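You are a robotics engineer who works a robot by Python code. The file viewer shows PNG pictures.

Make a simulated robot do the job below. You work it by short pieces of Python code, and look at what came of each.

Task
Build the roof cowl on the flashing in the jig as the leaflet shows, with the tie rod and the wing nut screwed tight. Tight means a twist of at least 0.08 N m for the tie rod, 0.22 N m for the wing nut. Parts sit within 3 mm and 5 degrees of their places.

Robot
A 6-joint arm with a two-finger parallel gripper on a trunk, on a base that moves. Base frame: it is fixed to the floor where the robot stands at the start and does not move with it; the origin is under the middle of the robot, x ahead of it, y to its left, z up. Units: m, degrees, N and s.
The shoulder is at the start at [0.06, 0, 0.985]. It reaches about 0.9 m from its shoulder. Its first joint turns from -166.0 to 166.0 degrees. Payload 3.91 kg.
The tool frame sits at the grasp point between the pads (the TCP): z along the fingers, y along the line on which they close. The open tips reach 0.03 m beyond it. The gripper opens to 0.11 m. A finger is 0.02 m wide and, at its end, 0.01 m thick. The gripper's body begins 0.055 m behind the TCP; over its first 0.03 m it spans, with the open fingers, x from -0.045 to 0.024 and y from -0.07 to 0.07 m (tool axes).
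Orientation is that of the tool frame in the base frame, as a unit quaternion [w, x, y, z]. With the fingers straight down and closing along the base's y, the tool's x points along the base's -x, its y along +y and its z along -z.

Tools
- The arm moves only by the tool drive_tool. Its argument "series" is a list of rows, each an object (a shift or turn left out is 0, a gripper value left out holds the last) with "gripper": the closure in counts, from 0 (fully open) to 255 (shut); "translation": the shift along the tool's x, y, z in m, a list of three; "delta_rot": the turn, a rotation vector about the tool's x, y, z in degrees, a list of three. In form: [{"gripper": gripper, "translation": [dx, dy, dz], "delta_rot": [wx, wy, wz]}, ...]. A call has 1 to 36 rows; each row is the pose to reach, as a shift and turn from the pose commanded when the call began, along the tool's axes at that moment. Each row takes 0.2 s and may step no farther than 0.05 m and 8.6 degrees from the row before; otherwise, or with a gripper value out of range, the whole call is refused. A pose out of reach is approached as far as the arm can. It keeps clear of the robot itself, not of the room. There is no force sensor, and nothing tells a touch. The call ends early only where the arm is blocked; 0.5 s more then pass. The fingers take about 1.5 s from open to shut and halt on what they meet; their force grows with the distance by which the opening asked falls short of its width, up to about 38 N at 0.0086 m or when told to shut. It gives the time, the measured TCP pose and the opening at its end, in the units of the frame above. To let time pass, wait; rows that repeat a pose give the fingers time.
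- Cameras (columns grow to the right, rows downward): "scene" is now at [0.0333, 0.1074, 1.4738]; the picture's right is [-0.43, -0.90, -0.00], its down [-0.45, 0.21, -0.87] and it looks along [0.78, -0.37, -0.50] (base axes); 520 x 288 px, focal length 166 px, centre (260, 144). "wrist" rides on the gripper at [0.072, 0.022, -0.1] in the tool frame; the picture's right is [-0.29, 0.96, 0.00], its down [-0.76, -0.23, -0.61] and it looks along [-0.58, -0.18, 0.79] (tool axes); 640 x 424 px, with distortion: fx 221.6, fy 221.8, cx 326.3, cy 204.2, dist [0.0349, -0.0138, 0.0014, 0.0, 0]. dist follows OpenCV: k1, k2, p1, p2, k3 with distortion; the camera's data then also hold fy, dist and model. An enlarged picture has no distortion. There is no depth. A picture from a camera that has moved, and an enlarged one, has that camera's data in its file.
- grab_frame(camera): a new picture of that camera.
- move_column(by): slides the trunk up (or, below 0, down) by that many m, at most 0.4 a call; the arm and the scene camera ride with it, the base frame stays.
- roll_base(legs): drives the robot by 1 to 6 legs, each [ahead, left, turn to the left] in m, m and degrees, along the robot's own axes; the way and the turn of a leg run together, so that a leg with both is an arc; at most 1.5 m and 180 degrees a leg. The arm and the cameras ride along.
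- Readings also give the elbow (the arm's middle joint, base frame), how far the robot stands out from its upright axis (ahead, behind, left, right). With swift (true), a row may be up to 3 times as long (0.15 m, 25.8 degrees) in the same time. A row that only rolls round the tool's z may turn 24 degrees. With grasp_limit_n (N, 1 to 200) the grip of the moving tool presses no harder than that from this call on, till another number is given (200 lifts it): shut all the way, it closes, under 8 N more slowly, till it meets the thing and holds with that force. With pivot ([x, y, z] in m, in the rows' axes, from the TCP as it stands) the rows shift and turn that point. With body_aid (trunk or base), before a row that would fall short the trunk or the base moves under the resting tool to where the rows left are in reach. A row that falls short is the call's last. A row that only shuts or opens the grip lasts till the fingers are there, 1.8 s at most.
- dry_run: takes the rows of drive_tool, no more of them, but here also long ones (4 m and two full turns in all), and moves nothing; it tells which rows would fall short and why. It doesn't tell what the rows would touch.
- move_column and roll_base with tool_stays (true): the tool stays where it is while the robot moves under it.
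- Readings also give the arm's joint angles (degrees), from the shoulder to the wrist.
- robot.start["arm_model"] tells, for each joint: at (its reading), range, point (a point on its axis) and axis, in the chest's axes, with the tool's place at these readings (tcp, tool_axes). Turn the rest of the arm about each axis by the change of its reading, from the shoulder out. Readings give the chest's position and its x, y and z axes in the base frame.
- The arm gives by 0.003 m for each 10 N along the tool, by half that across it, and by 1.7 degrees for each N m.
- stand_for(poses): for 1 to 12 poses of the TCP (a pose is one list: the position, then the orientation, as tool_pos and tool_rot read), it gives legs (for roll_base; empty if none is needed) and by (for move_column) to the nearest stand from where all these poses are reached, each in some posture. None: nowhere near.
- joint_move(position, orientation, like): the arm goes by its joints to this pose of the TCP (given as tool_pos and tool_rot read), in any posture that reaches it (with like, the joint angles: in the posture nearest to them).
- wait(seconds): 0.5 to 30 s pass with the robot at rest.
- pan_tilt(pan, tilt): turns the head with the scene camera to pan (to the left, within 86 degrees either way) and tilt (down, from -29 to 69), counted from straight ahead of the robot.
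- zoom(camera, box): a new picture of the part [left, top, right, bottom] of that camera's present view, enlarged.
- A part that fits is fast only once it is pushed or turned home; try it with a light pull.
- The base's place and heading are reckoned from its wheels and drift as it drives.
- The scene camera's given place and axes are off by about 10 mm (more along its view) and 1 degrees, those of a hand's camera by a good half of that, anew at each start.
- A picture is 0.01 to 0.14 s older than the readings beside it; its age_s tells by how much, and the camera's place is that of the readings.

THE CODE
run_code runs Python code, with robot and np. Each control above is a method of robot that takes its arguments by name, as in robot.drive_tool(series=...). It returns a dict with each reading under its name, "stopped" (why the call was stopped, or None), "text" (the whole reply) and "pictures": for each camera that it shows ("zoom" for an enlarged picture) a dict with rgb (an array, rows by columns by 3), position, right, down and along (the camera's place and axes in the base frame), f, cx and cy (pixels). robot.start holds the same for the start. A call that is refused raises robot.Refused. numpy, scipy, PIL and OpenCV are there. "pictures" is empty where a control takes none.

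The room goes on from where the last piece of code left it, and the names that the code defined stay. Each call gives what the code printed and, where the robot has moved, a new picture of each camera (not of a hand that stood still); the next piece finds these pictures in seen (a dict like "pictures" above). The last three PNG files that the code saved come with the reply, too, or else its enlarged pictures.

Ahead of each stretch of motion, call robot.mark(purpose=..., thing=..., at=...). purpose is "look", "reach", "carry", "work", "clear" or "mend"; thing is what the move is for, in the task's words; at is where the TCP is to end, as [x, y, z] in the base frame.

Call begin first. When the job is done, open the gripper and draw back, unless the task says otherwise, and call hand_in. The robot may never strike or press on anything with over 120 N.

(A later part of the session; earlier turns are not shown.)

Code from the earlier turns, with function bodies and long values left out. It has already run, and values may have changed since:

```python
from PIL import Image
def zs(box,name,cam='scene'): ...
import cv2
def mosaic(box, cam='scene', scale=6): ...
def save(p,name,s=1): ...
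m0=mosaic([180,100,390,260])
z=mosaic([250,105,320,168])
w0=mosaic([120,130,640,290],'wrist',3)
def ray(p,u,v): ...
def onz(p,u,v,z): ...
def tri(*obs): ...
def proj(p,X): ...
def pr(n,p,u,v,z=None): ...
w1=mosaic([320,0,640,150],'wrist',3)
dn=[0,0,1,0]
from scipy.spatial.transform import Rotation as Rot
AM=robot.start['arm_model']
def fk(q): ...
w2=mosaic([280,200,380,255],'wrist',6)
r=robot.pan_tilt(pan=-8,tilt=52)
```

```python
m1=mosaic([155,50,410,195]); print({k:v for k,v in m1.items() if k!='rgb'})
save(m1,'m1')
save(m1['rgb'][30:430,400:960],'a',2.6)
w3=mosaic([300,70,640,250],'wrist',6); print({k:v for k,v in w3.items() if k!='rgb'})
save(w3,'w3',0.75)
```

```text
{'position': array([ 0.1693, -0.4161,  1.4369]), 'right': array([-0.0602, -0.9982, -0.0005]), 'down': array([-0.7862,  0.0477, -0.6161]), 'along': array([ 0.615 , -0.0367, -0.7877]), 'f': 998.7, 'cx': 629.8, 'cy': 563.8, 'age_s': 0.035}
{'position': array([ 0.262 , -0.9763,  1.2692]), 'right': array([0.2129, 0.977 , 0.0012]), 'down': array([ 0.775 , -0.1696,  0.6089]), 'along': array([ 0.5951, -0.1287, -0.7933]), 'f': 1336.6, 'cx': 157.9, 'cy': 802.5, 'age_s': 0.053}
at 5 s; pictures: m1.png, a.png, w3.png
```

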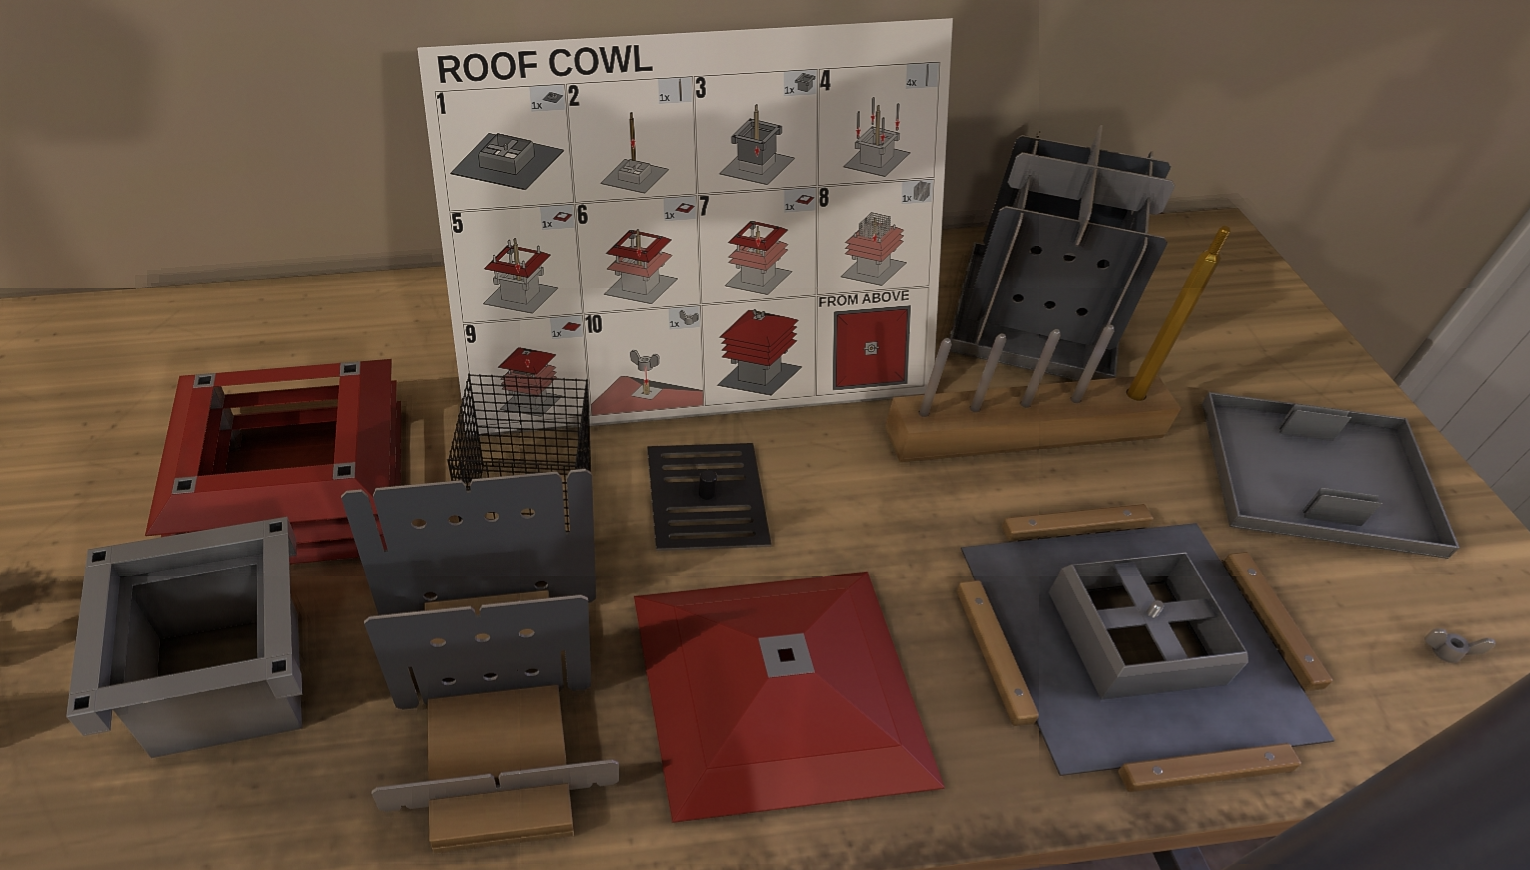

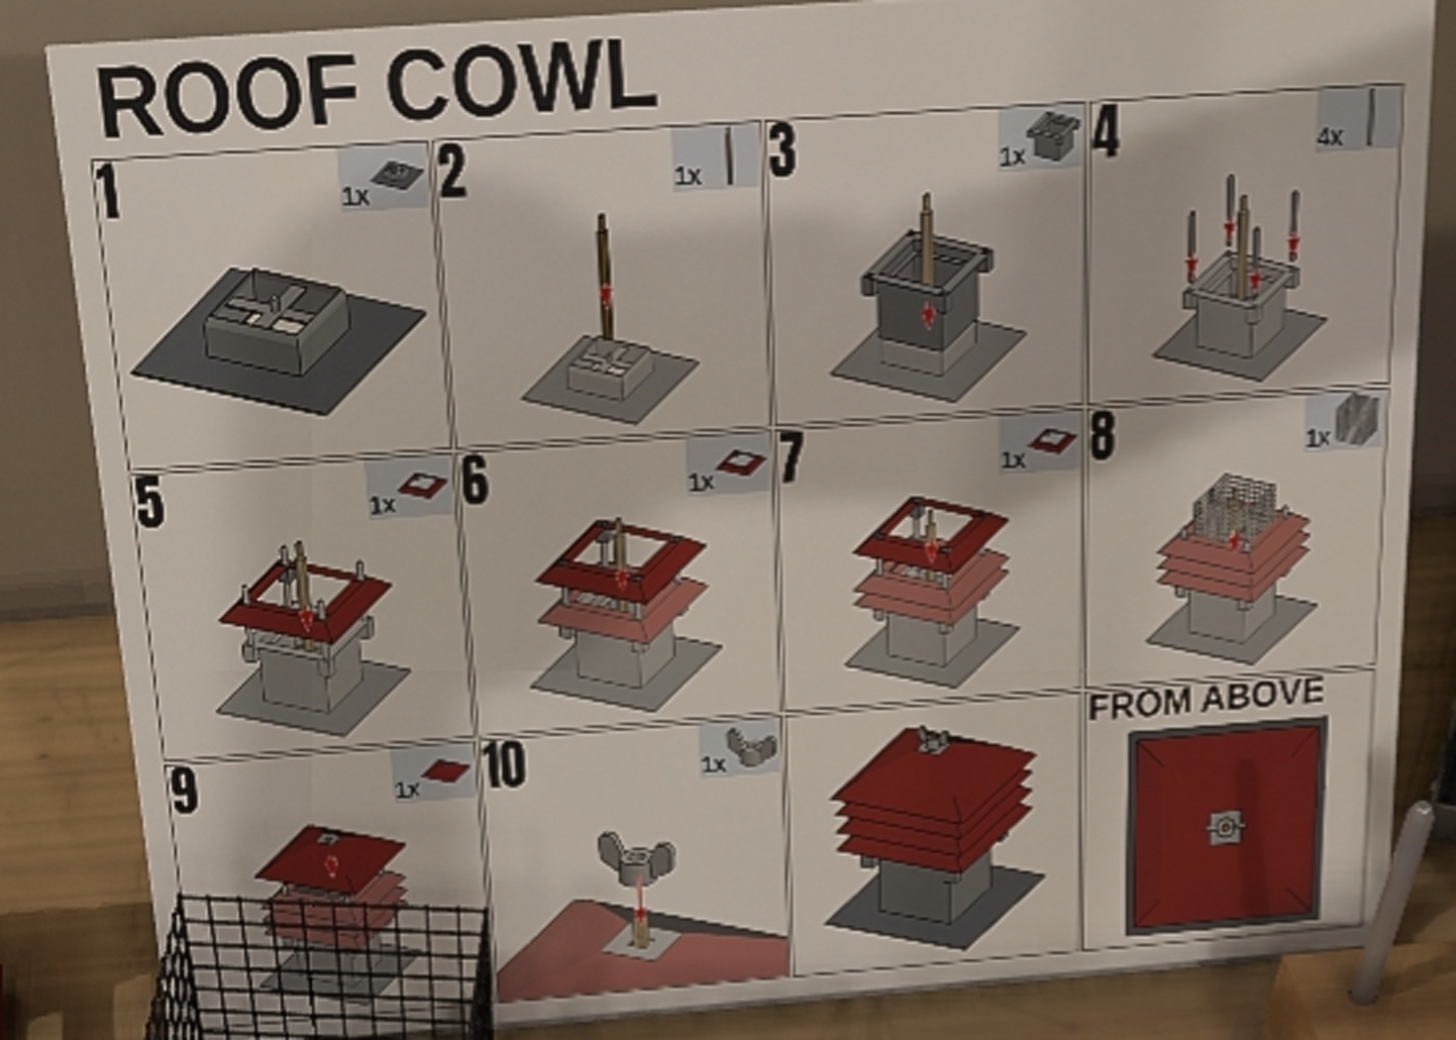

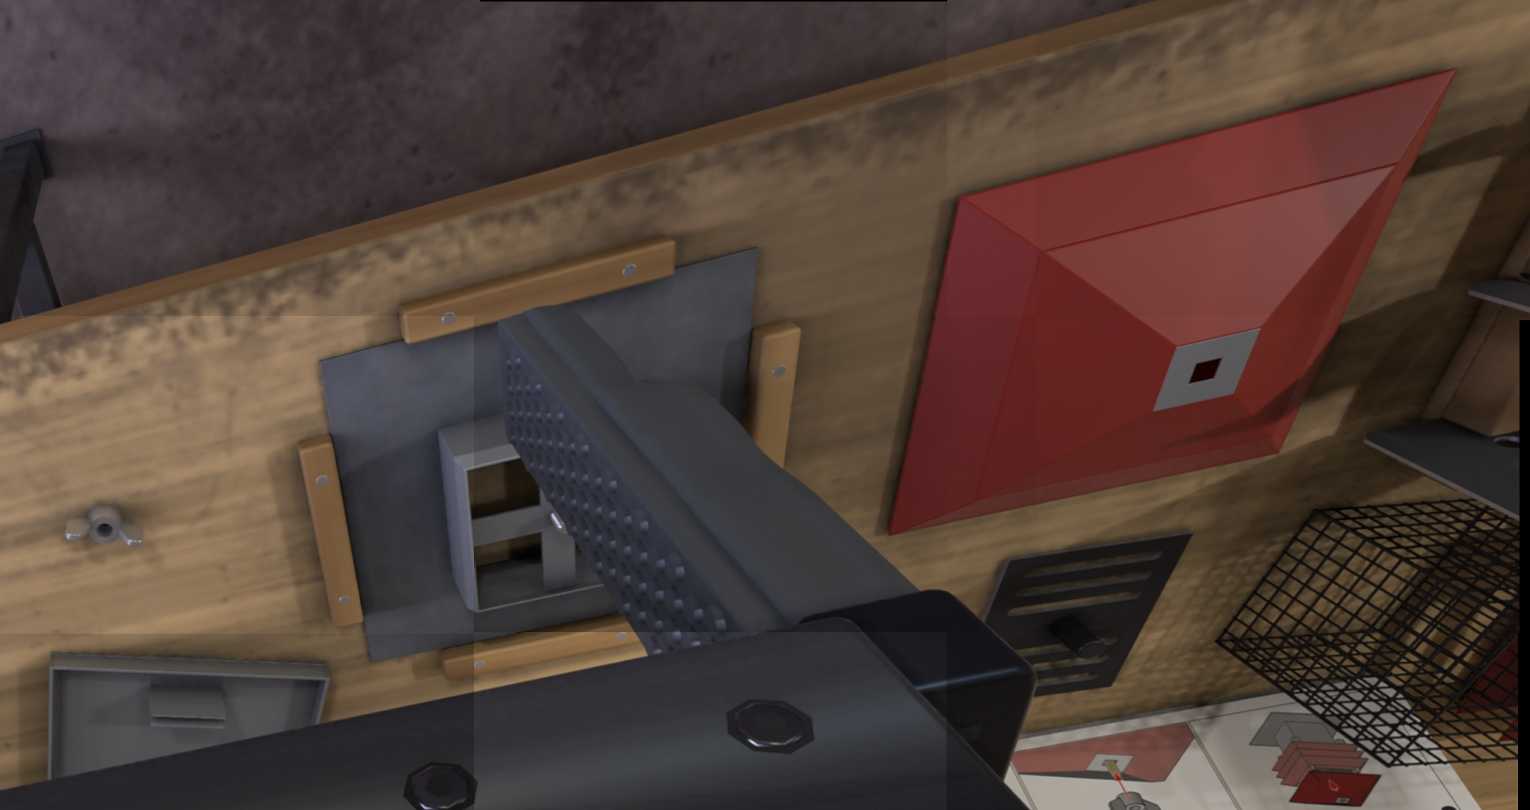

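```python
def crop(p,box,name,s=None,lines=None,pts=None,gamma=0.8,grid=True):
    im=p['rgb']; l,t,r,b=[int(x) for x in box]
    if s is None: s=min(1400/(r-l),1100/(b-t))
    M=np.array([[s,0,-l*s],[0,s,-t*s]],float)
    o=cv2.warpAffine(im,M,(int((r-l)*s),int((b-t)*s)),flags=cv2.INTER_CUBIC)
    o=(255*(o/255.)**gamma).astype(np.uint8).copy()
    if grid:
        st=10 if s>6 else 20 if s>3 else 50 if s>1.3 else 100
        for u in range((l//st+1)*st,r,st):
            x=int((u-l)*s); cv2.line(o,(x,0),(x,8),(0,255,255),1); cv2.putText(o,str(u),(x-12,20),0,0.4,(0,255,255),1)
        for v in range((t//st+1)*st,b,st):
            y=int((v-t)*s); cv2.line(o,(0,y),(8,y),(0,255,255),1); cv2.putText(o,str(v),(10,y+4),0,0.4,(0,255,255),1)
    if lines is not None:
        for a,c in lines:
            A=(proj(p,a)-[l,t])*s; C=(proj(p,c)-[l,t])*s
            if np.abs([A,C]).max()<1e5: cv2.line(o,tuple((A*16).astype(int)),tuple((C*16).astype(int)),(0,255,0),1,cv2.LINE_AA,4)
    if pts is not None:
        for a in pts:
            A=(proj(p,a)-[l,t])*s if len(a)==3 else (np.array(a)-[l,t])*s
            cv2.circle(o,tuple((A*16).astype(int)),40,(0,255,0),1,cv2.LINE_AA,4)
    Image.fromarray(o).save(name+'.png'); print(name,'origin',(l,t),'scale',round(s,3))
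crop(m1,[50,340,450,780],'a',3)
crop(m1,[870,200,1270,480],'b',3.5)
crop(m1,[940,490,1360,800],'c',3.5)
```

```text
a origin (50, 340) scale 3
b origin (870, 200) scale 3.5
c origin (940, 490) scale 3.5
at 5 s; pictures: a.png, b.png, c.png
```

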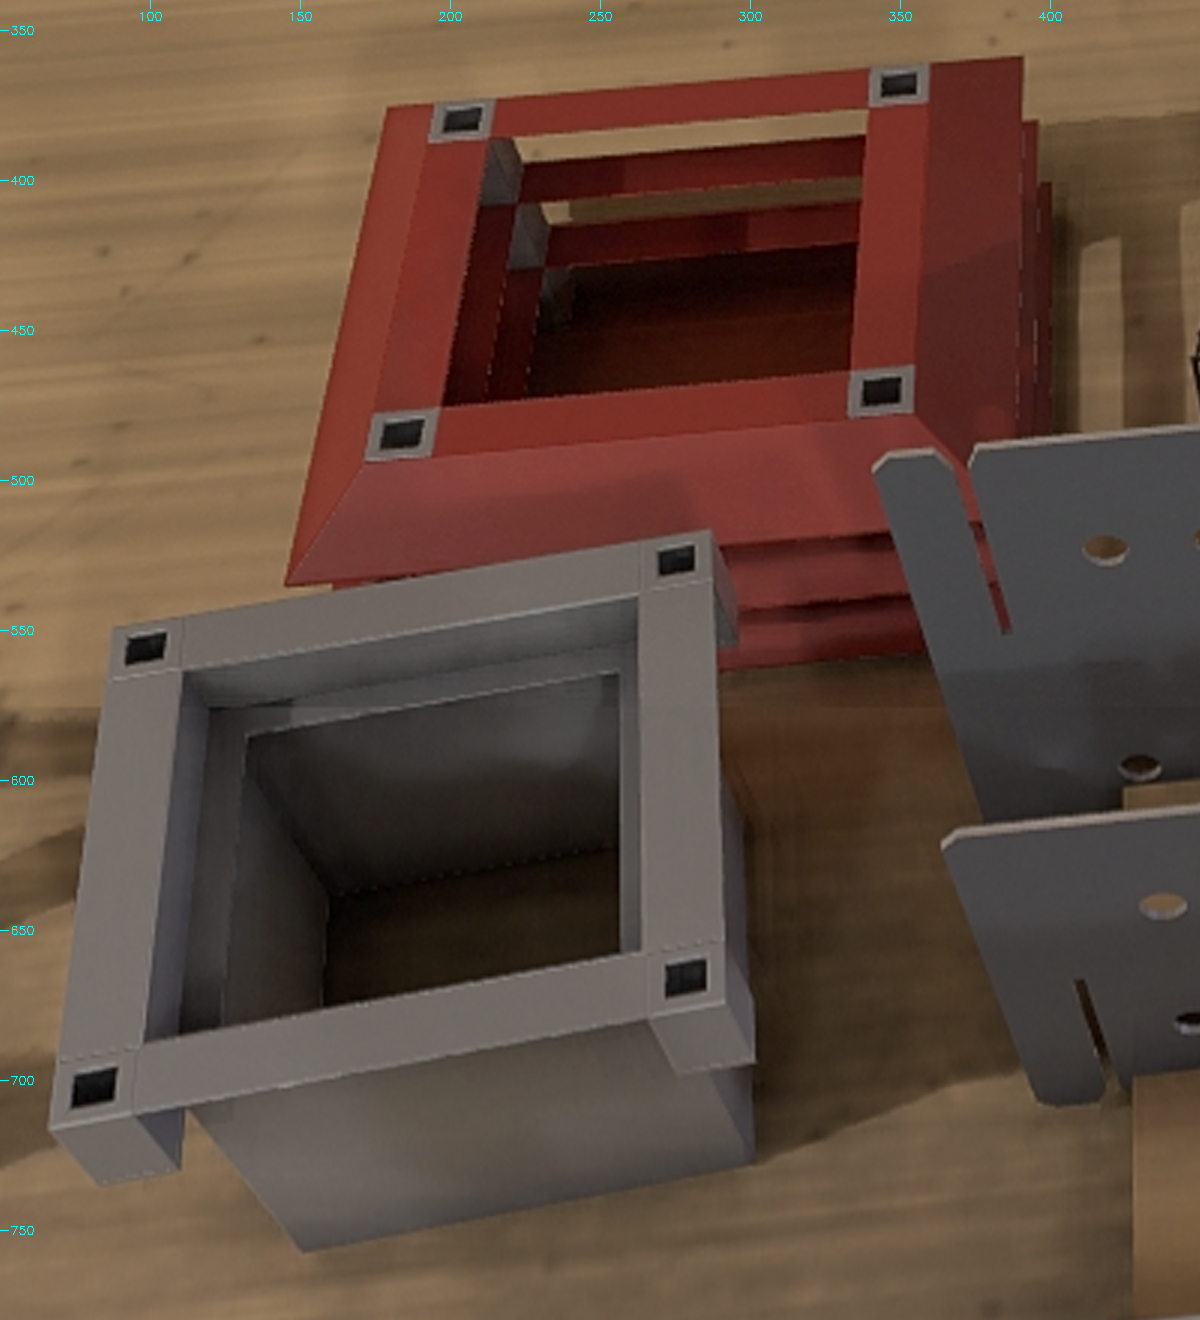

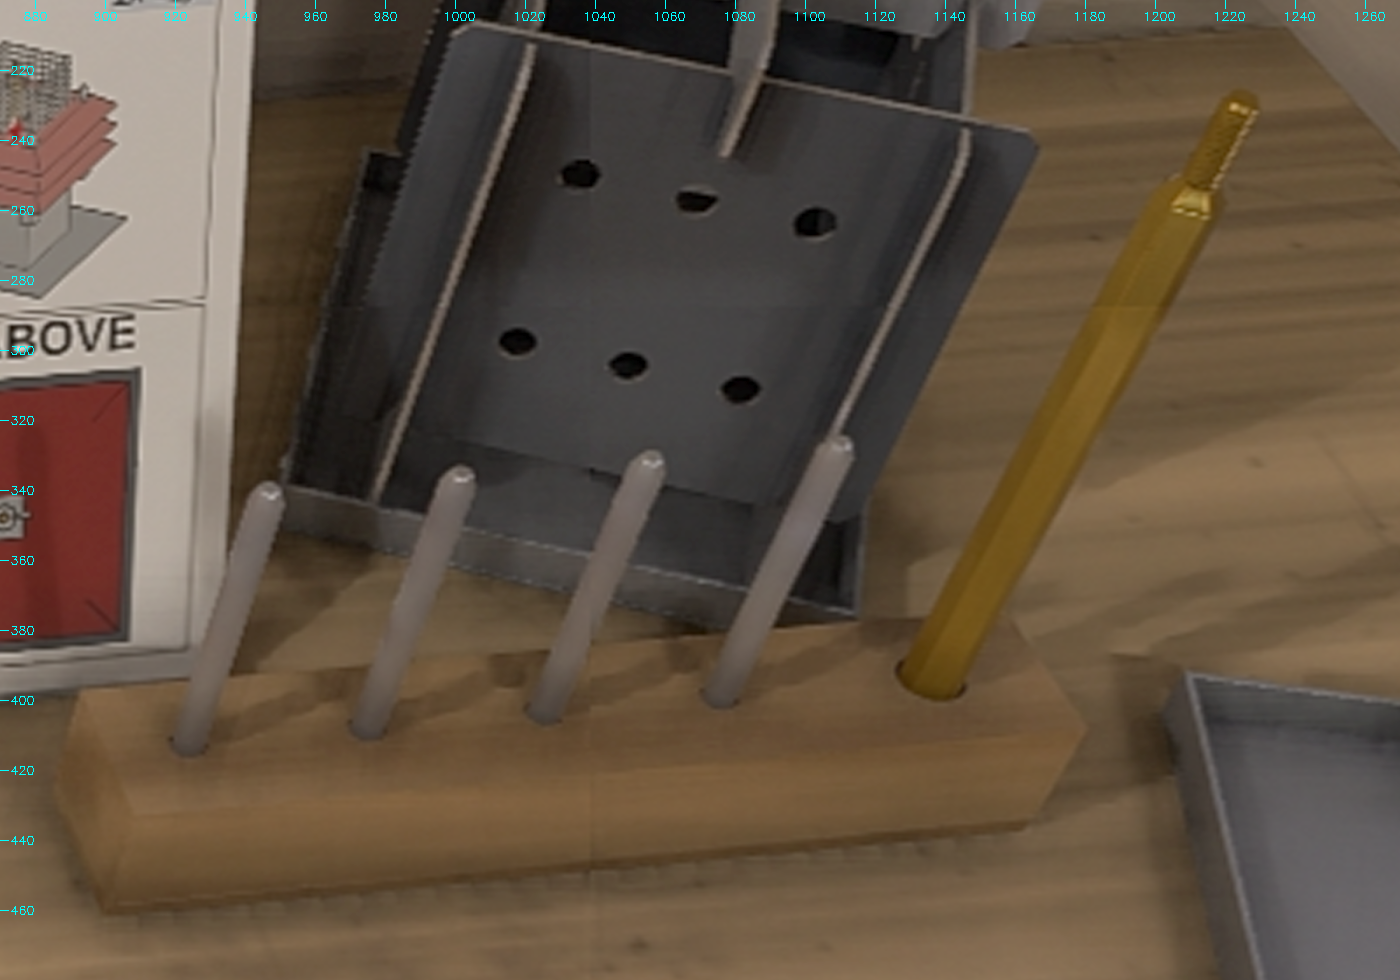

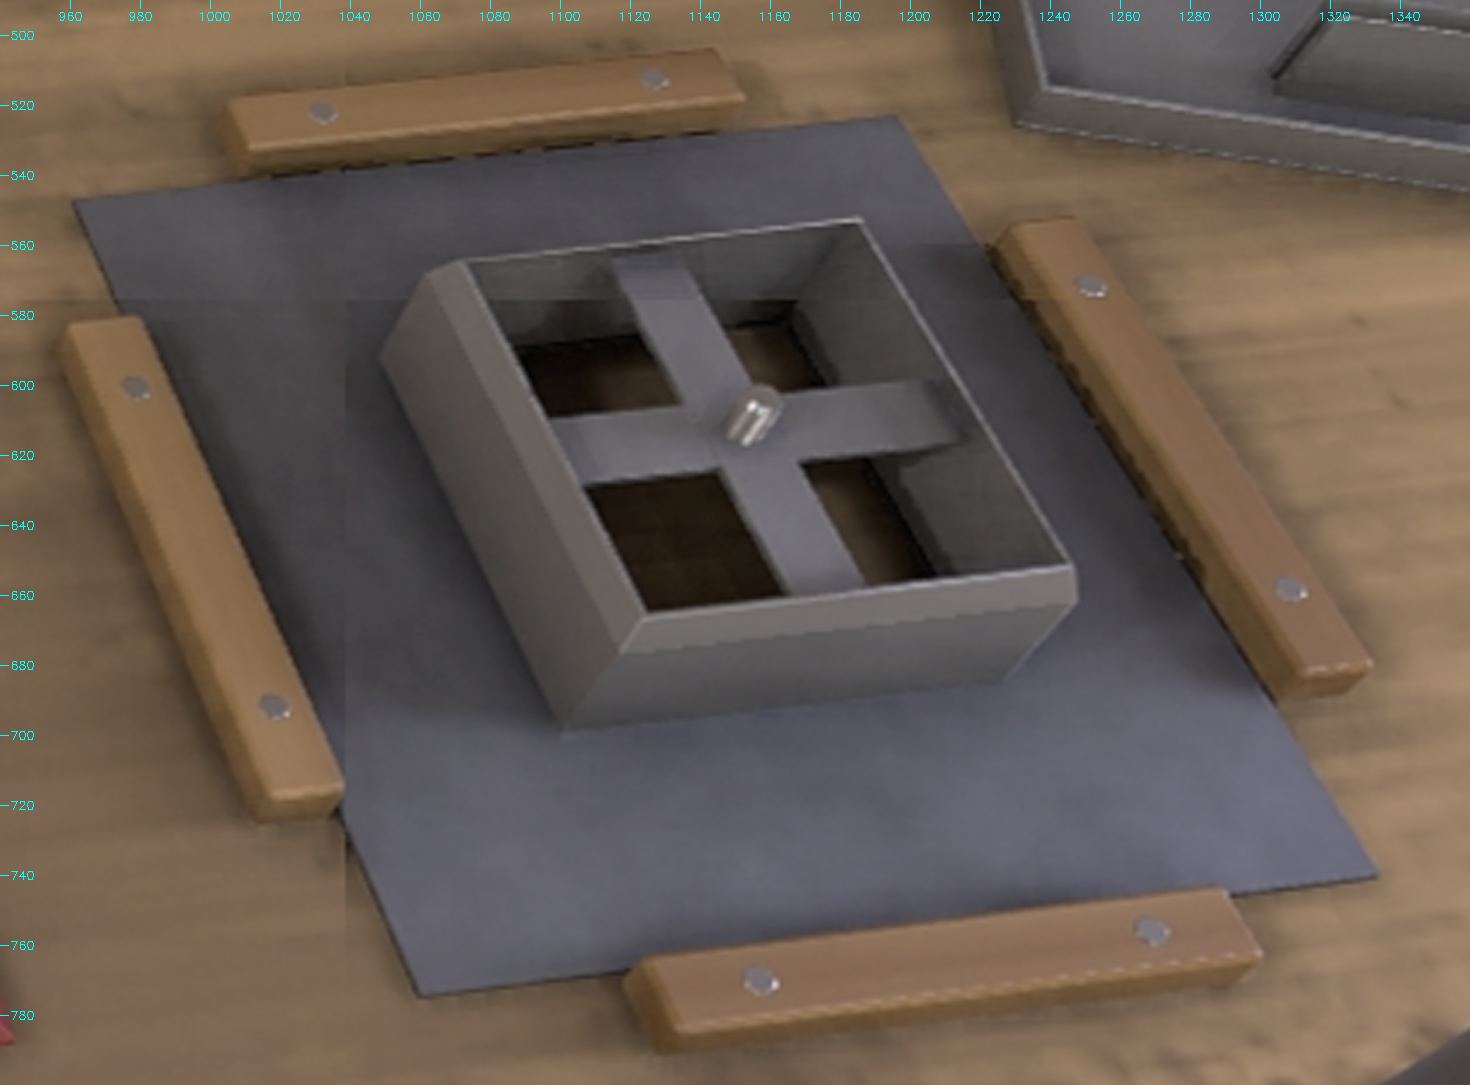

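```python
from scipy.optimize import least_squares
IM={}  # name -> (pic, cam, stand)
def addim(n,p,cam,stand=1): IM[n]=(p,cam,stand)
addim('m0',m0,'s',0);addim('w0',w0,'w',0);addim('w2',w2,'w',0);addim('m1',m1,'s');addim('w3',w3,'w')
PR={} # name -> (prior, sigma)
def par(n,v,s): PR[n]=(v,s)
for c,st,sr in(('s',0.008,0.015),('w',0.005,0.009)):
    for i in range(3): par(f'{c}t{i}',0,st); par(f'{c}r{i}',0,sr)
for k,s in(('b0x',0.01),('b0y',0.01),('b0a',0.02)): par(k,0,s)
def campose(n,P):
    p,c,st=IM[n]
    R=np.stack([p['right'],p['down'],p['along']],1); U,_,Vt=np.linalg.svd(R); R=U@Vt
    o=p['position']+R@np.array([P[f'{c}t{i}'] for i in range(3)])
    R=R@Rot.from_rotvec([P[f'{c}r{i}'] for i in range(3)]).as_matrix()
    g=p.get('grp',n)
    if g+'_t0' in P:
        o=o+np.array([P[f'{g}_t{i}'] for i in range(3)])
        R=Rot.from_rotvec([P[f'{g}_r{i}'] for i in range(3)]).as_matrix()@R
    if st!=1:
        Rz=Rot.from_rotvec([0,0,P[f'b{st}a']]).as_matrix(); o=Rz@o+[P[f'b{st}x'],P[f'b{st}y'],0]; R=Rz@R
    return o,R
def corr(n,P=None):
    o,R=campose(n,P or PV); d=dict(IM[n][0]); d.update(position=o,right=R[:,0],down=R[:,1],along=R[:,2]); return d
def imnoise(g,st=0.0007,sr=0.0015):
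    for i in range(3): par(f'{g}_t{i}',0,st); par(f'{g}_r{i}',0,sr)
w0['grp']='w0';w2['grp']='w0'
for g in('m0','w0','m1','w3'): imnoise(g)
def loc(P,o,x,y,z):
    a=P[o+'a'];c,s=np.cos(a),np.sin(a)
    return np.array([P[o+'x']+c*x-s*y,P[o+'y']+s*x+c*y,P['zt']+z])
par('zt',0.817,0.02)
for o,x,y in(('F',0.566,-0.815),('S',0.565,-0.15),('L',0.77,-0.18),('C',0.547,-0.547),('K',0.79,-0.8)):
    par(o+'x',x,0.1);par(o+'y',y,0.1);par(o+'a',0.08,0.2)
RING={}
def ring(name,o,half,z): RING[name]=(o,half,z)
def V(P,e): return P[e] if isinstance(e,str) else e(P) if callable(e) else e
CN={'fl':(1,1),'fr':(1,-1),'nl':(-1,1),'nr':(-1,-1),'c':(0,0)}
FREE={}
def point(n,P):
    if n in FREE: return FREE[n](P)
    r,c=n.split('.');o,h,z=RING[r];sx,sy=CN[c];h=V(P,h)
    return loc(P,o,sx*h,sy*h,V(P,z))
def free(n,x,s=0.1):
    for i in range(3): par(f'{n}#{i}',x[i],s)
    FREE[n]=lambda P,n=n:np.array([P[f'{n}#{i}'] for i in range(3)])
for k,v in dict(Fp=0.1,Fc=0.047,Fc2=0.043,Fh1=0.03,Fh2=0.04,Fk=0.008,Fkh=0.028,Fst=0.04,Sh=0.085,Sp=0.056,So=0.064,Si=0.048,St=0.05,Ssb=0.065,Slz=0.07,Sli=0.04,
   Lp=0.056,Lo=0.09,Li=0.048,Lf=0.064,Lh=0.025,Lrz=0.02,Co=0.09,Crz=0.003,Cb=0.065,Cbz=0.022,Ct=0.015,Ctz=0.045,Kz=0.03).items(): par(k,v,0.03)
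ring('plate','F','Fp',0.0015);ring('ctop','F','Fc2','Fh2');ring('cch','F','Fc','Fh1');ring('cbot','F','Fc',0.0015);ring('cross','F','Fk','Fkh');ring('stud','F',0,'Fst')
ring('shole','S','Sp','Sh');ring('sout','S','So','Sh');ring('sin','S','Si','Sh');ring('ssb','S','So','Ssb');ring('sbot','S','St',0);ring('slo','S','Si','Slz');ring('sli','S','Sli','Slz')
ring('lhole','L','Lp',lambda P:3*P['Lh']);ring('lin','L','Li',lambda P:3*P['Lh']);ring('lflat','L','Lf',lambda P:3*P['Lh'])
for k in(1,2,3): ring(f'lrim{k}','L','Lo',lambda P,k=k:k*P['Lh']-P['Lrz'])
ring('crim','C','Co','Crz');ring('cbr','C','Cb','Cbz');ring('cboss','C','Ct','Ctz')
OBS=[]
def ob(im,org,s,d,sig=0.7,off=0):
    for n,(u,v) in d.items(): OBS.append((im,n,org[0]+u/s+off,org[1]+v/s+off,sig))
for n,x in dict(sf1=(.67,-.77,.83),sf2=(.67,-.85,.83),sl1=(.6,-.7,.83),sl2=(.52,-.7,.83),sr1=(.6,-.92,.83),sr2=(.52,-.92,.83),sn1=(.46,-.77,.83),sn2=(.46,-.85,.83),rodtop=(.79,-.89,1.03),rodbase=(.79,-.89,.85),nut=(.54,-1.04,.83)).items(): free(n,x)
for i in range(4): free(f'pt{i}',(.78,-.72-.04*i,.92)); free(f'pb{i}',(.78,-.72-.04*i,.85))
ob('m1',(50,340),3,{'lhole.fl':(462,119),'lhole.fr':(899,84),'lhole.nl':(402,434),'lhole.nr':(882,390),'lrim3.fl':(387,106),'lrim3.fr':(1023,56),'lrim3.nl':(285,585),
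'lin.fl':(490,137),'lin.fr':(867,109),'lin.nl':(439,408),'lin.nr':(850,370),'lflat.nl':(365,462),'lflat.nr':(914,412),'lflat.fr':(929,63),'lflat.fl':(434,103),'lrim2.fr':(1038,120),'lrim1.fr':(1052,182),
'shole.fl':(146,647),'shole.fr':(676,560),'shole.nl':(94,1087),'shole.nr':(686,975),'sout.fl':(113,626),'sout.fr':(711,529),'sout.nl':(50,1128),'sout.nr':(725,1003),
'sin.fl':(183,670),'sin.fr':(638,596),'sin.nl':(143,1043),'sin.nr':(641,951),'ssb.nl':(102,1186),'ssb.nr':(756,1061),'ssb.fr':(739,643),'sbot.nl':(303,1252),'sbot.nr':(755,1162),'slo.fl':(209,709),'sli.fl':(246,737),'sli.fr':(619,671)})
ob('m1',(870,200),3.5,dict(pt0=(268,490),pt1=(461,475),pt2=(651,459),pt3=(840,443),pb0=(190,745),pb1=(370,730),pb2=(546,714),pb3=(721,698),rodtop=(1242,98),rodbase=(931,682)),1.2)
ob('m1',(940,490),3.5,{'plate.fl':(73,200),'plate.fr':(898,115),'plate.nl':(419,997),'plate.nr':(1380,876),'ctop.fl':(465,260),'ctop.fr':(861,218),'ctop.nl':(644,616),'ctop.nr':(1071,565),
'cch.fl':(428,273),'cch.nl':(621,652),'cch.nr':(1077,601),'cbot.fl':(380,358),'cbot.nl':(563,733),'cbot.nr':(1003,681),'cross.nl':(721,468),'cross.nr':(801,461),'cross.fl':(682,403),'stud.c':(764,397),
'sf1':(323,111),'sf2':(654,78),'sl1':(135,387),'sl2':(275,706),'sr1':(1091,286),'sr2':(1291,589),'sn1':(761,980),'sn2':(1152,930)})
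ob('m1',(0,0),1,{'crim.fl':(635,596),'crim.fr':(868,572),'crim.nl':(673,822),'crim.nr':(944,787),'cboss.fl':(759,637),'cboss.fr':(805,633),'cboss.nl':(764,677),'cboss.nr':(814,672),'cbr.nl':(703,768),'cbr.nr':(899,743),'nut':(1456,641)},1)
ob('m0',(280,290),2.5,{'lhole.fl':(146,231),'lhole.fr':(407,148),'lhole.nl':(276,399),'lhole.nr':(553,298),'lrim3.fl':(52,251),'lrim3.fr':(436,127),'lrim3.nr':(660,352),'lrim2.fl':(56,299),'lrim2.nr':(658,407),'lrim1.fl':(62,346),'lrim1.nl':(243,616),
'shole.fl':(264,531),'shole.fr':(555,396),'shole.nl':(474,758),'shole.nr':(775,595),'sbot.nl':(484,935),'sbot.nr':(728,787),'sbot.fl':(311,734)},0.7,-0.3)
ob('m0',(740,80),2.5,{'plate.fl':(387,719),'plate.fr':(673,599),'plate.nl':(805,977),'ctop.fl':(597,674),'ctop.fr':(722,619),'ctop.nl':(785,780),'ctop.nr':(917,717),'cbot.nl':(762,858),'cbot.nr':(899,789),'cbot.fl':(566,744),
'sf1':(462,652),'sf2':(578,605),'sl1':(490,774),'sl2':(657,879),'sr1':(804,637),'sr2':(974,721),'sn1':(927,921),'stud.c':(754,690),'pt0':(226,394),'pt1':(293,372),'pt2':(359,351),'pt3':(424,330),'pb0':(201,532),'pb1':(267,510),'pb2':(331,487),'pb3':(393,465),'rodtop':(538,148),'rodbase':(464,440),'nut':(1122,651)},0.8,-0.3)
ob('m0',(740,380),4.4,{'crim.fr':(511,66),'crim.nl':(589,850),'crim.nr':(1183,520),'cbr.nl':(595,644),'cbr.nr':(1014,426),'cboss.fl':(470,254),'cboss.fr':(573,205),'cboss.nl':(591,337),'cboss.nr':(691,289)},0.7,-0.4)
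ob('w3',(0,0),0.75,{'plate.nl':(758,247),'plate.nr':(319,361),'plate.fr':(370,661),'sn1':(629,271),'sn2':(448,319),'sl2':(779,371),'sr2':(322,480),'sr1':(344,600),'sf2':(480,664),'sf1':(622,636),'ctop.nr':(466,469),'ctop.fr':(479,610),'nut':(104,529),
'crim.nl':(1457,68),'crim.nr':(959,197),'crim.fr':(890,535),'crim.fl':(1279,453),'cbr.nl':(1397,163),'cbr.nr':(1043,251),'cbr.fr':(980,497),'cboss.nl':(1261,327),'cboss.nr':(1175,346),'cboss.fr':(1154,411),'cboss.fl':(1235,393)},1.3)
ob('w2',(0,0),2,{'crim.nl':(880,144),'crim.nr':(131,357),'cbr.nl':(809,312),'cbr.nr':(275,457)},1,-0.25)
ob('w0',(0,0),1,{'plate.nl':(433,319)},1.5)
PV={}
EXTRA=[]
def solve(verbose=True,only=None):
    global PV,COV,KEYS
    cur={k:PV.get(k,PR[k][0]) for k in PR}
    keys=[k for k in PR if only is None or only(k)]
    mu=np.array([PR[k][0] for k in keys]);sg=np.array([PR[k][1] for k in keys])
    def res(x):
        P=dict(cur);P.update(zip(keys,mu+x*sg));C={};X={};r=[]
        for im,n,u,v,s in OBS:
            if im not in C: C[im]=campose(im,P)
            if n not in X: X[n]=point(n,P)
            o,R=C[im];p=IM[im][0];d=(X[n]-o)@R
            r+=[(p['cx']+p['f']*d[0]/d[2]-u)/s,(p['cy']+p['f']*d[1]/d[2]-v)/s]
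        ex=[np.atleast_1d(f(P)) for f in EXTRA]
        return np.concatenate([r]+ex+[x])
    x0=(np.array([cur[k] for k in keys])-mu)/sg
    s=least_squares(res,x0,loss='soft_l1',f_scale=2.5,max_nfev=25)
    cur.update(zip(keys,mu+s.x*sg));PV=cur
    COV=np.linalg.inv(s.jac.T@s.jac)*np.outer(sg,sg);KEYS=keys
    r=s.fun[:2*len(OBS)].reshape(-1,2)
    if verbose:
        print('rms',np.sqrt((r**2).mean()))
        for o,e in zip(OBS,r):
            if np.abs(e).max()>3: print('  outlier',o[:2],e*o[4])
def show(pred):
    sd=dict(zip(KEYS,np.sqrt(np.diag(COV))))
    print(', '.join(f'{k}={PV[k]:.4f}±{sd.get(k,0):.4f}' for k in PV if pred(k)))
import time;t0=time.time();solve();print(time.time()-t0)
show(lambda k:'_' not in k and '#' not in k)
for n in FREE: print(n,point(n,PV))
```

```text
rms 1.3185910402619307
  outlier ('m1', 'ssb.fr') [ -0.3029 -14.426 ]
  outlier ('m1', 'cboss.nl') [3.7815 0.1646]
  outlier ('m1', 'cbr.nl') [ 3.772  -0.8504]
  outlier ('w3', 'cbr.fr') [-4.1212  4.1317]
1.6484339237213135
st0=0.0013±0.0054, sr0=0.0036±0.0017, st1=-0.0002±0.0038, sr1=0.0084±0.0037, st2=0.0074±0.0038, sr2=-0.0005±0.0032, wt0=-0.0034±0.0044, wr0=0.0071±0.0024, wt1=0.0022±0.0036, wr1=-0.0002±0.0033, wt2=-0.0082±0.0040, wr2=-0.0056±0.0038, b0x=0.0017±0.0034, b0y=0.0025±0.0056, b0a=-0.0025±0.0019, zt=0.8188±0.0060, Fx=0.5642±0.0053, Fy=-0.8212±0.0043, Fa=0.0672±0.0047, Sx=0.5663±0.0058, Sy=-0.1603±0.0072, Sa=0.1668±0.0047, Lx=0.7544±0.0073, Ly=-0.1808±0.0072, La=0.0700±0.0047, Cx=0.5373±0.0051, Cy=-0.5508±0.0047, Ca=0.0698±0.0047, Kx=0.7900±0.1000, Ky=-0.8000±0.1000, Ka=0.0800±0.2000, Fp=0.0991±0.0010, Fc=0.0473±0.0005, Fc2=0.0440±0.0005, Fh1=0.0318±0.0006, Fh2=0.0397±0.0005, Fk=0.0086±0.0002, Fkh=0.0318±0.0006, Fst=0.0429±0.0007, Sh=0.0892±0.0010, Sp=0.0576±0.0006, So=0.0652±0.0007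, Si=0.0491±0.0005, St=0.0497±0.0005, Ssb=0.0639±0.0010, Slz=0.0744±0.0010, Sli=0.0404±0.0005, Lp=0.0576±0.0006, Lo=0.0871±0.0009, Li=0.0496±0.0005, Lf=0.0656±0.0007, Lh=0.0238±0.0003, Lrz=0.0177±0.0004, Co=0.0910±0.0009, Crz=0.0037±0.0005, Cb=0.0647±0.0007, Cbz=0.0217±0.0005, Ct=0.0159±0.0002, Ctz=0.0437±0.0006, Kz=0.0300±0.0300
sf1 [ 0.6703 -0.774   0.8307]
sf2 [ 0.6751 -0.8532  0.831 ]
sl1 [ 0.5965 -0.7098  0.8308]
sl2 [ 0.5173 -0.7154  0.8309]
sr1 [ 0.6114 -0.9273  0.8302]
sr2 [ 0.5319 -0.9324  0.8309]
sn1 [ 0.453  -0.7892  0.8308]
sn2 [ 0.4588 -0.8683  0.8307]
rodtop [ 0.7899 -0.8965  1.0124]
rodbase [ 0.788  -0.8953  0.8528]
nut [ 0.5393 -1.0479  0.8297]
pt0 [ 0.7766 -0.7078  0.9288]
pb0 [ 0.774  -0.7072  0.8551]
pt1 [ 0.7806 -0.7531  0.928 ]
pb1 [ 0.7777 -0.7525  0.8538]
pt2 [ 0.7833 -0.7975  0.9281]
pb2 [ 0.7803 -0.7963  0.8543]
pt3 [ 0.7851 -0.8415  0.9291]
pb3 [ 0.7831 -0.8405  0.8545]
at 5 s; pictures: none, as the robot has not moved
```

```python
OBS[:]=[o for o in OBS if (o[0],o[1]) not in [('m1','ssb.fr'),('m1','cboss.nl'),('m1','cbr.nl'),('w3','cbr.fr')]]
for i in range(3):
    g=robot.grab_frame(camera='wrist'); p=g['pictures']['wrist']; print({k:v for k,v in p.items() if k!='rgb'})
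print(g.keys()); print(g['text'])
print({k:v for k,v in robot.start['pictures']['wrist'].items() if k!='rgb'})
f0=mosaic([150,120,560,330],'wrist',6); print({k:v for k,v in f0.items() if k!='rgb'})
crop(f0,[1500,80,2400,750],'a',1.5,gamma=0.6)
crop(f0,[100,330,800,1000],'b',1.6,gamma=0.5)
```

```text
{'position': array([ 0.262 , -0.9763,  1.2692]), 'right': array([0.2129, 0.977 , 0.0012]), 'down': array([ 0.775 , -0.1696,  0.6089]), 'along': array([ 0.5951, -0.1287, -0.7933]), 'f': 221.6, 'cx': 326.3, 'cy': 204.2, 'fy': 221.8, 'dist': array([ 0.0349, -0.0138,  0.0014,  0.    ,  0.    ]), 'model': 'radial', 'age_s': 0.053}
{'position': array([ 0.262 , -0.9763,  1.2692]), 'right': array([0.2129, 0.977 , 0.0012]), 'down': array([ 0.775 , -0.1696,  0.6089]), 'along': array([ 0.5951, -0.1287, -0.7933]), 'f': 221.6, 'cx': 326.3, 'cy': 204.2, 'fy': 221.8, 'dist': array([ 0.0349, -0.0138,  0.0014,  0.    ,  0.    ]), 'model': 'radial', 'age_s': 0.053}
{'position': array([ 0.262 , -0.9763,  1.2692]), 'right': array([0.2129, 0.977 , 0.0012]), 'down': array([ 0.775 , -0.1696,  0.6089]), 'along': array([ 0.5951, -0.1287, -0.7933]), 'f': 221.6, 'cx': 326.3, 'cy': 204.2, 'fy': 221.8, 'dist': array([ 0.0349, -0.0138,  0.0014,  0.    ,  0.    ]), 'model': 'radial', 'age_s': 0.053}
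dict_keys(['stopped', 'text', 'taken', 'pictures'])
taken
{'position': array([ 0.0713, -0.4269,  1.2677]), 'right': array([0.2902, 0.957 , 0.0004]), 'down': array([ 0.7598, -0.2306,  0.6079]), 'along': array([ 0.5819, -0.1761, -0.794 ]), 'f': 221.6, 'cx': 326.3, 'cy': 204.2, 'fy': 221.8, 'dist': array([ 0.0349, -0.0138,  0.0014,  0.    ,  0.    ]), 'model': 'radial', 'age_s': 0.044}
{'position': array([ 0.262 , -0.9763,  1.2692]), 'right': array([0.2129, 0.977 , 0.0012]), 'down': array([ 0.775 , -0.1696,  0.6089]), 'along': array([ 0.5951, -0.1287, -0.7933]), 'f': 1333.5, 'cx': 1050.1, 'cy': 503.3, 'age_s': 0.053}
a origin (1500, 80) scale 1.5
b origin (100, 330) scale 1.6
at 5 s; pictures: a.png, b.png
```

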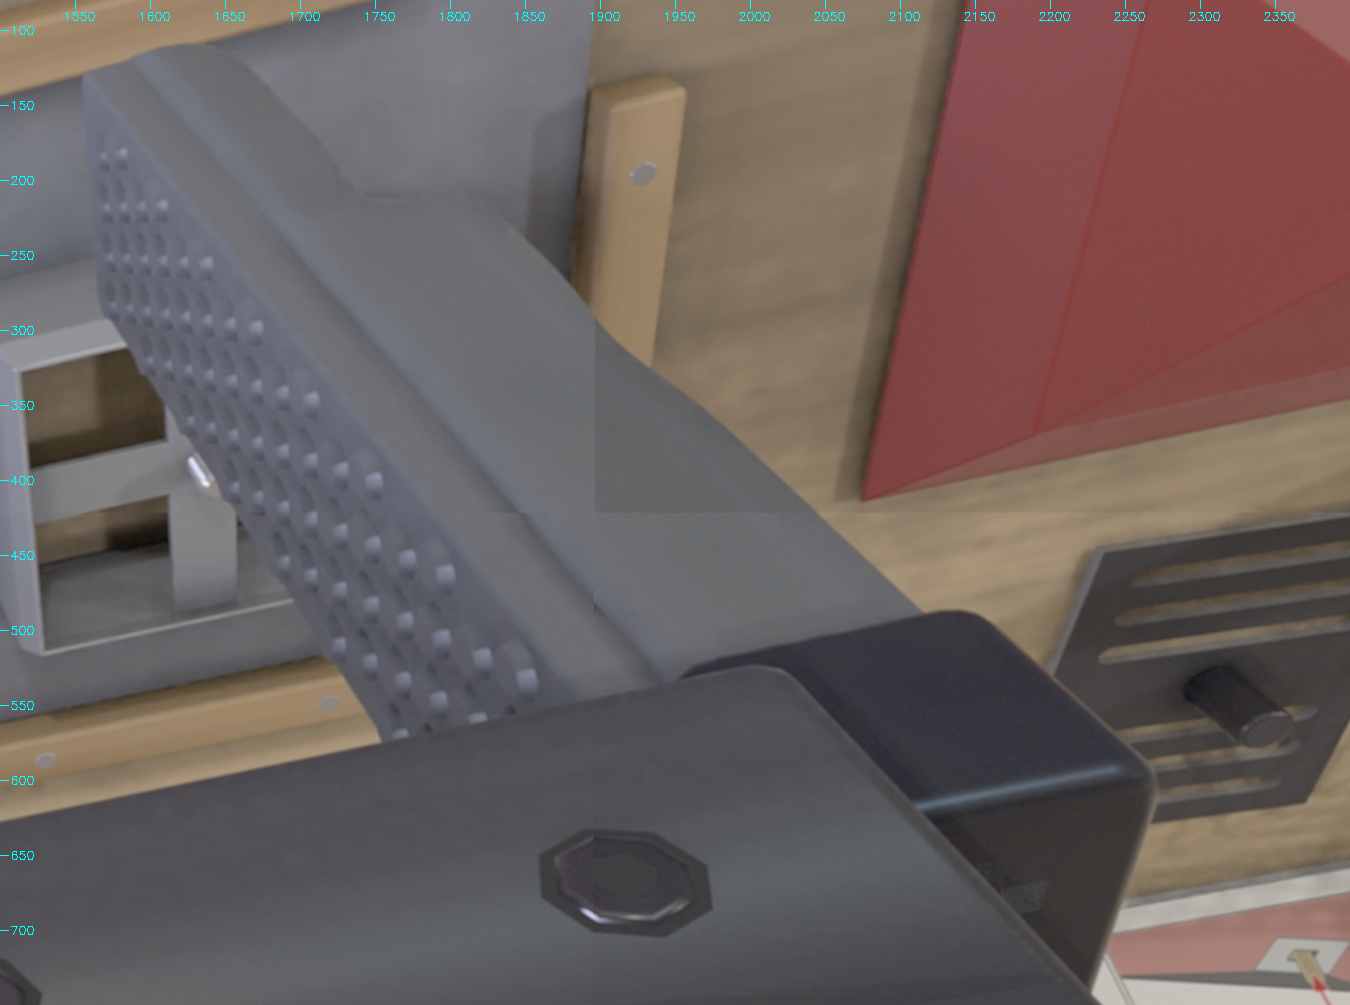

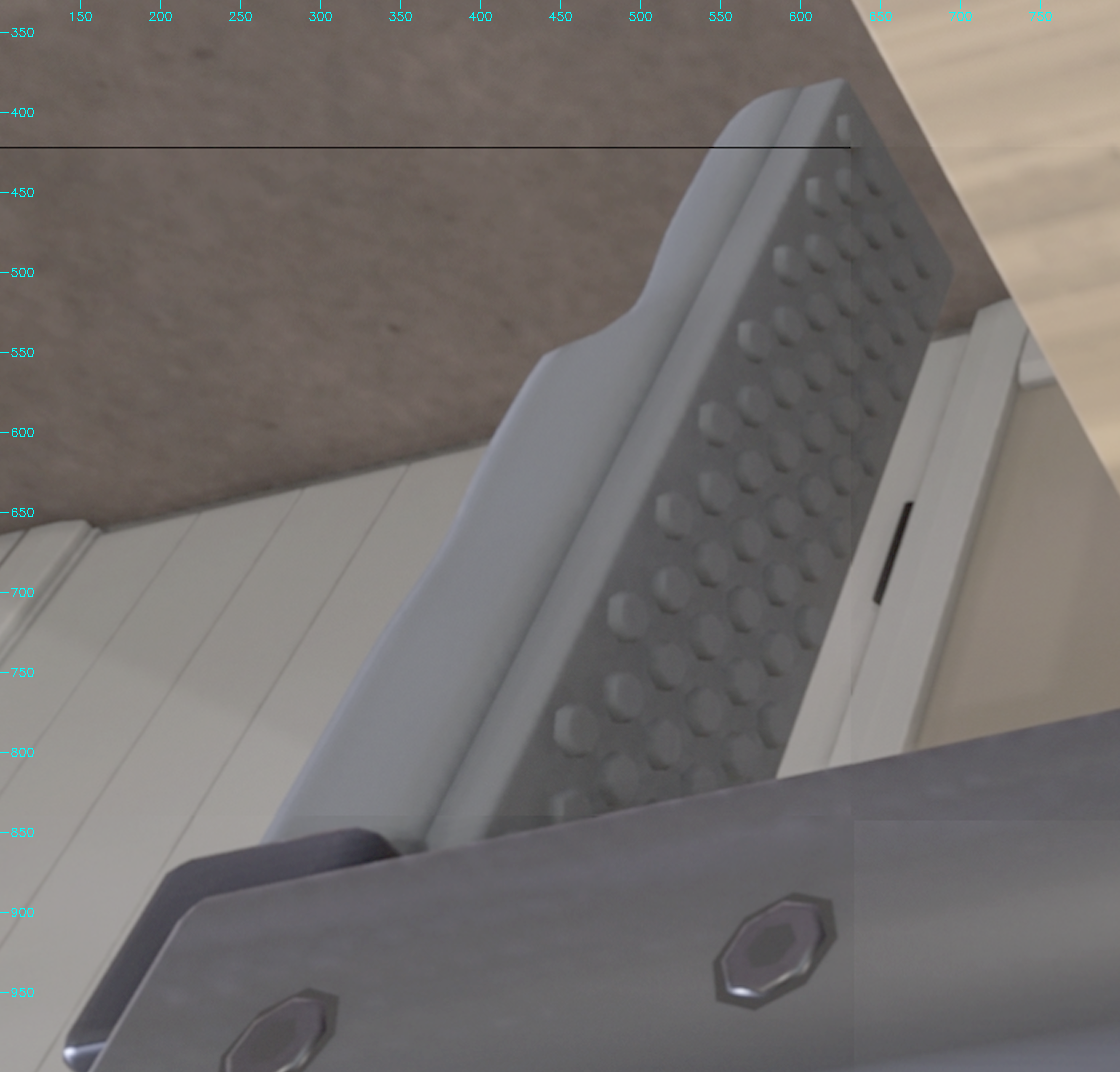

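```python
def q2R(q): return Rot.from_quat([q[1],q[2],q[3],q[0]]).as_matrix()
def R2q(R):
    x,y,z,w=Rot.from_matrix(R).as_quat(); return [float(w),float(x),float(y),float(z)]
def orth(R): U,_,Vt=np.linalg.svd(R); return U@Vt
def camR(p): return orth(np.stack([p['right'],p['down'],p['along']],1))
RM=orth(np.array([[-0.2902,0.957,0],[-0.7598,-0.2306,-0.6079],[-0.5819,-0.1761,0.794]]).T); TM=np.array([0.072,0.022,-0.1])
LOG=[]
def settool(p,r):
    # replace the noisy camera place by one from the tool reading
    Rq=q2R(r['tool_rot']); Rc=camR(p)@RM.T; Rt=orth(Rq+Rc); t=np.array(r['tool_pos'])
    if 'tp' not in p: LOG.append(np.r_[Rt.T@(p['position']-t),np.degrees(Rot.from_matrix(Rq.T@Rc).as_rotvec())])
    p['tp']=t;p['tR']=Rt;p['gw']=r['grip_width']
    R=Rt@RM; p.update(position=t+Rt@TM,right=R[:,0],down=R[:,1],along=R[:,2]); return p
last=r
for p in(w0,w2): settool(p,robot.start)
for p in(w3,f0): settool(p,last)
print(np.array(LOG))
def mount(P):
    return TM+RM@np.array([P[f'wt{i}'] for i in range(3)]), RM@Rot.from_rotvec([P[f'wr{i}'] for i in range(3)]).as_matrix()
def tproj(P,p,X):
    o,R=mount(P); d=(np.array(X)-o)@R
    return np.array([p['cx']+p['f']*d[0]/d[2],p['cy']+p['f']*d[1]/d[2]])
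par('tipz',0.03,0.0005);par('padw',0.01,0.0005);par('pady',0.0,0.0004)
def linedist(a,b,q):
    d=(b-a)/np.linalg.norm(b-a); return d[0]*(q[1]-a[1])-d[1]*(q[0]-a[0])
def fingers0(P):
    h=0.05515+P['pady'];w=P['padw'];z=P['tipz'];r=[]
    for sx,sy,uv,e in[(1,1,(1554.7,131),(1880,546.7)),(-1,1,(1568,289),(1756.7,574.7)),(1,-1,(626.9,378.8),(403,853.8)),(-1,-1,(696,496),(585.6,816.3))]:
        a=tproj(P,f0,[sx*w,sy*h,z]);b=tproj(P,f0,[sx*w,sy*h,-0.02])
        r+=list((a-uv)/2.5)+[linedist(a,b,e)/3]
    return np.array(r)
EXTRA[:]=[fingers0]
print(fingers0({**{k:PR[k][0] for k in PR},**PV}))
solve(); print(fingers0(PV)); show(lambda k:'_' not in k and '#' not in k); print(mount(PV))
```

```text
[[ 0.0717  0.0204 -0.0977 -0.011  -0.0033  0.    ]
 [ 0.0717  0.0204 -0.0977 -0.011  -0.0033  0.    ]
 [ 0.0722  0.0225 -0.0995  0.0792 -0.0763  0.0105]
 [ 0.0722  0.0225 -0.0995  0.0792 -0.0763  0.0105]]
[-1.2804 -3.102   1.7938 -1.7838 -1.6807 -1.7446 -3.7683 -1.4397 -7.2743
 -2.2028  2.3654 -2.939 ]
rms 0.5614817269993662
[ 0.5398  0.4519  0.4544 -0.5185 -1.4293 -0.8047  0.7528  0.081  -0.8489
  0.5898  1.4614 -0.2078]
st0=0.0007±0.0047, sr0=0.0029±0.0016, st1=-0.0013±0.0018, sr1=0.0070±0.0025, st2=0.0037±0.0025, sr2=-0.0021±0.0022, wt0=-0.0046±0.0004, wr0=0.0056±0.0021, wt1=0.0018±0.0005, wr1=0.0017±0.0024, wt2=-0.0093±0.0012, wr2=-0.0072±0.0020, b0x=0.0006±0.0027, b0y=0.0019±0.0045, b0a=-0.0033±0.0019, zt=0.8204±0.0040, Fx=0.5636±0.0028, Fy=-0.8211±0.0015, Fa=0.0694±0.0030, Sx=0.5644±0.0035, Sy=-0.1587±0.0065, Sa=0.1692±0.0031, Lx=0.7528±0.0047, Ly=-0.1790±0.0064, La=0.0716±0.0030, Cx=0.5363±0.0028, Cy=-0.5505±0.0035, Ca=0.0720±0.0029, Kx=0.7900±0.1000, Ky=-0.8000±0.1000, Ka=0.0800±0.2000, Fp=0.0993±0.0008, Fc=0.0474±0.0004, Fc2=0.0441±0.0004, Fh1=0.0318±0.0005, Fh2=0.0398±0.0005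, Fk=0.0086±0.0002, Fkh=0.0319±0.0005, Fst=0.0430±0.0007, Sh=0.0895±0.0008, Sp=0.0577±0.0005, So=0.0655±0.0005, Si=0.0491±0.0004, St=0.0498±0.0004, Ssb=0.0653±0.0009, Slz=0.0746±0.0009, Sli=0.0405±0.0004, Lp=0.0577±0.0005, Lo=0.0872±0.0007, Li=0.0496±0.0004, Lf=0.0657±0.0006, Lh=0.0238±0.0003, Lrz=0.0178±0.0004, Co=0.0912±0.0008, Crz=0.0035±0.0005, Cb=0.0650±0.0005, Cbz=0.0215±0.0005, Ct=0.0159±0.0002, Ctz=0.0436±0.0005, Kz=0.0300±0.0300, tipz=0.0300±0.0005, padw=0.0096±0.0002, pady=-0.0000±0.0004
(array([ 0.0773,  0.0189, -0.1085]), array([[-0.2837, -0.7651, -0.578 ],
       [ 0.9589, -0.2246, -0.1733],
       [ 0.0028, -0.6035,  0.7974]]))
at 5 s; pictures: none, as the robot has not moved
```

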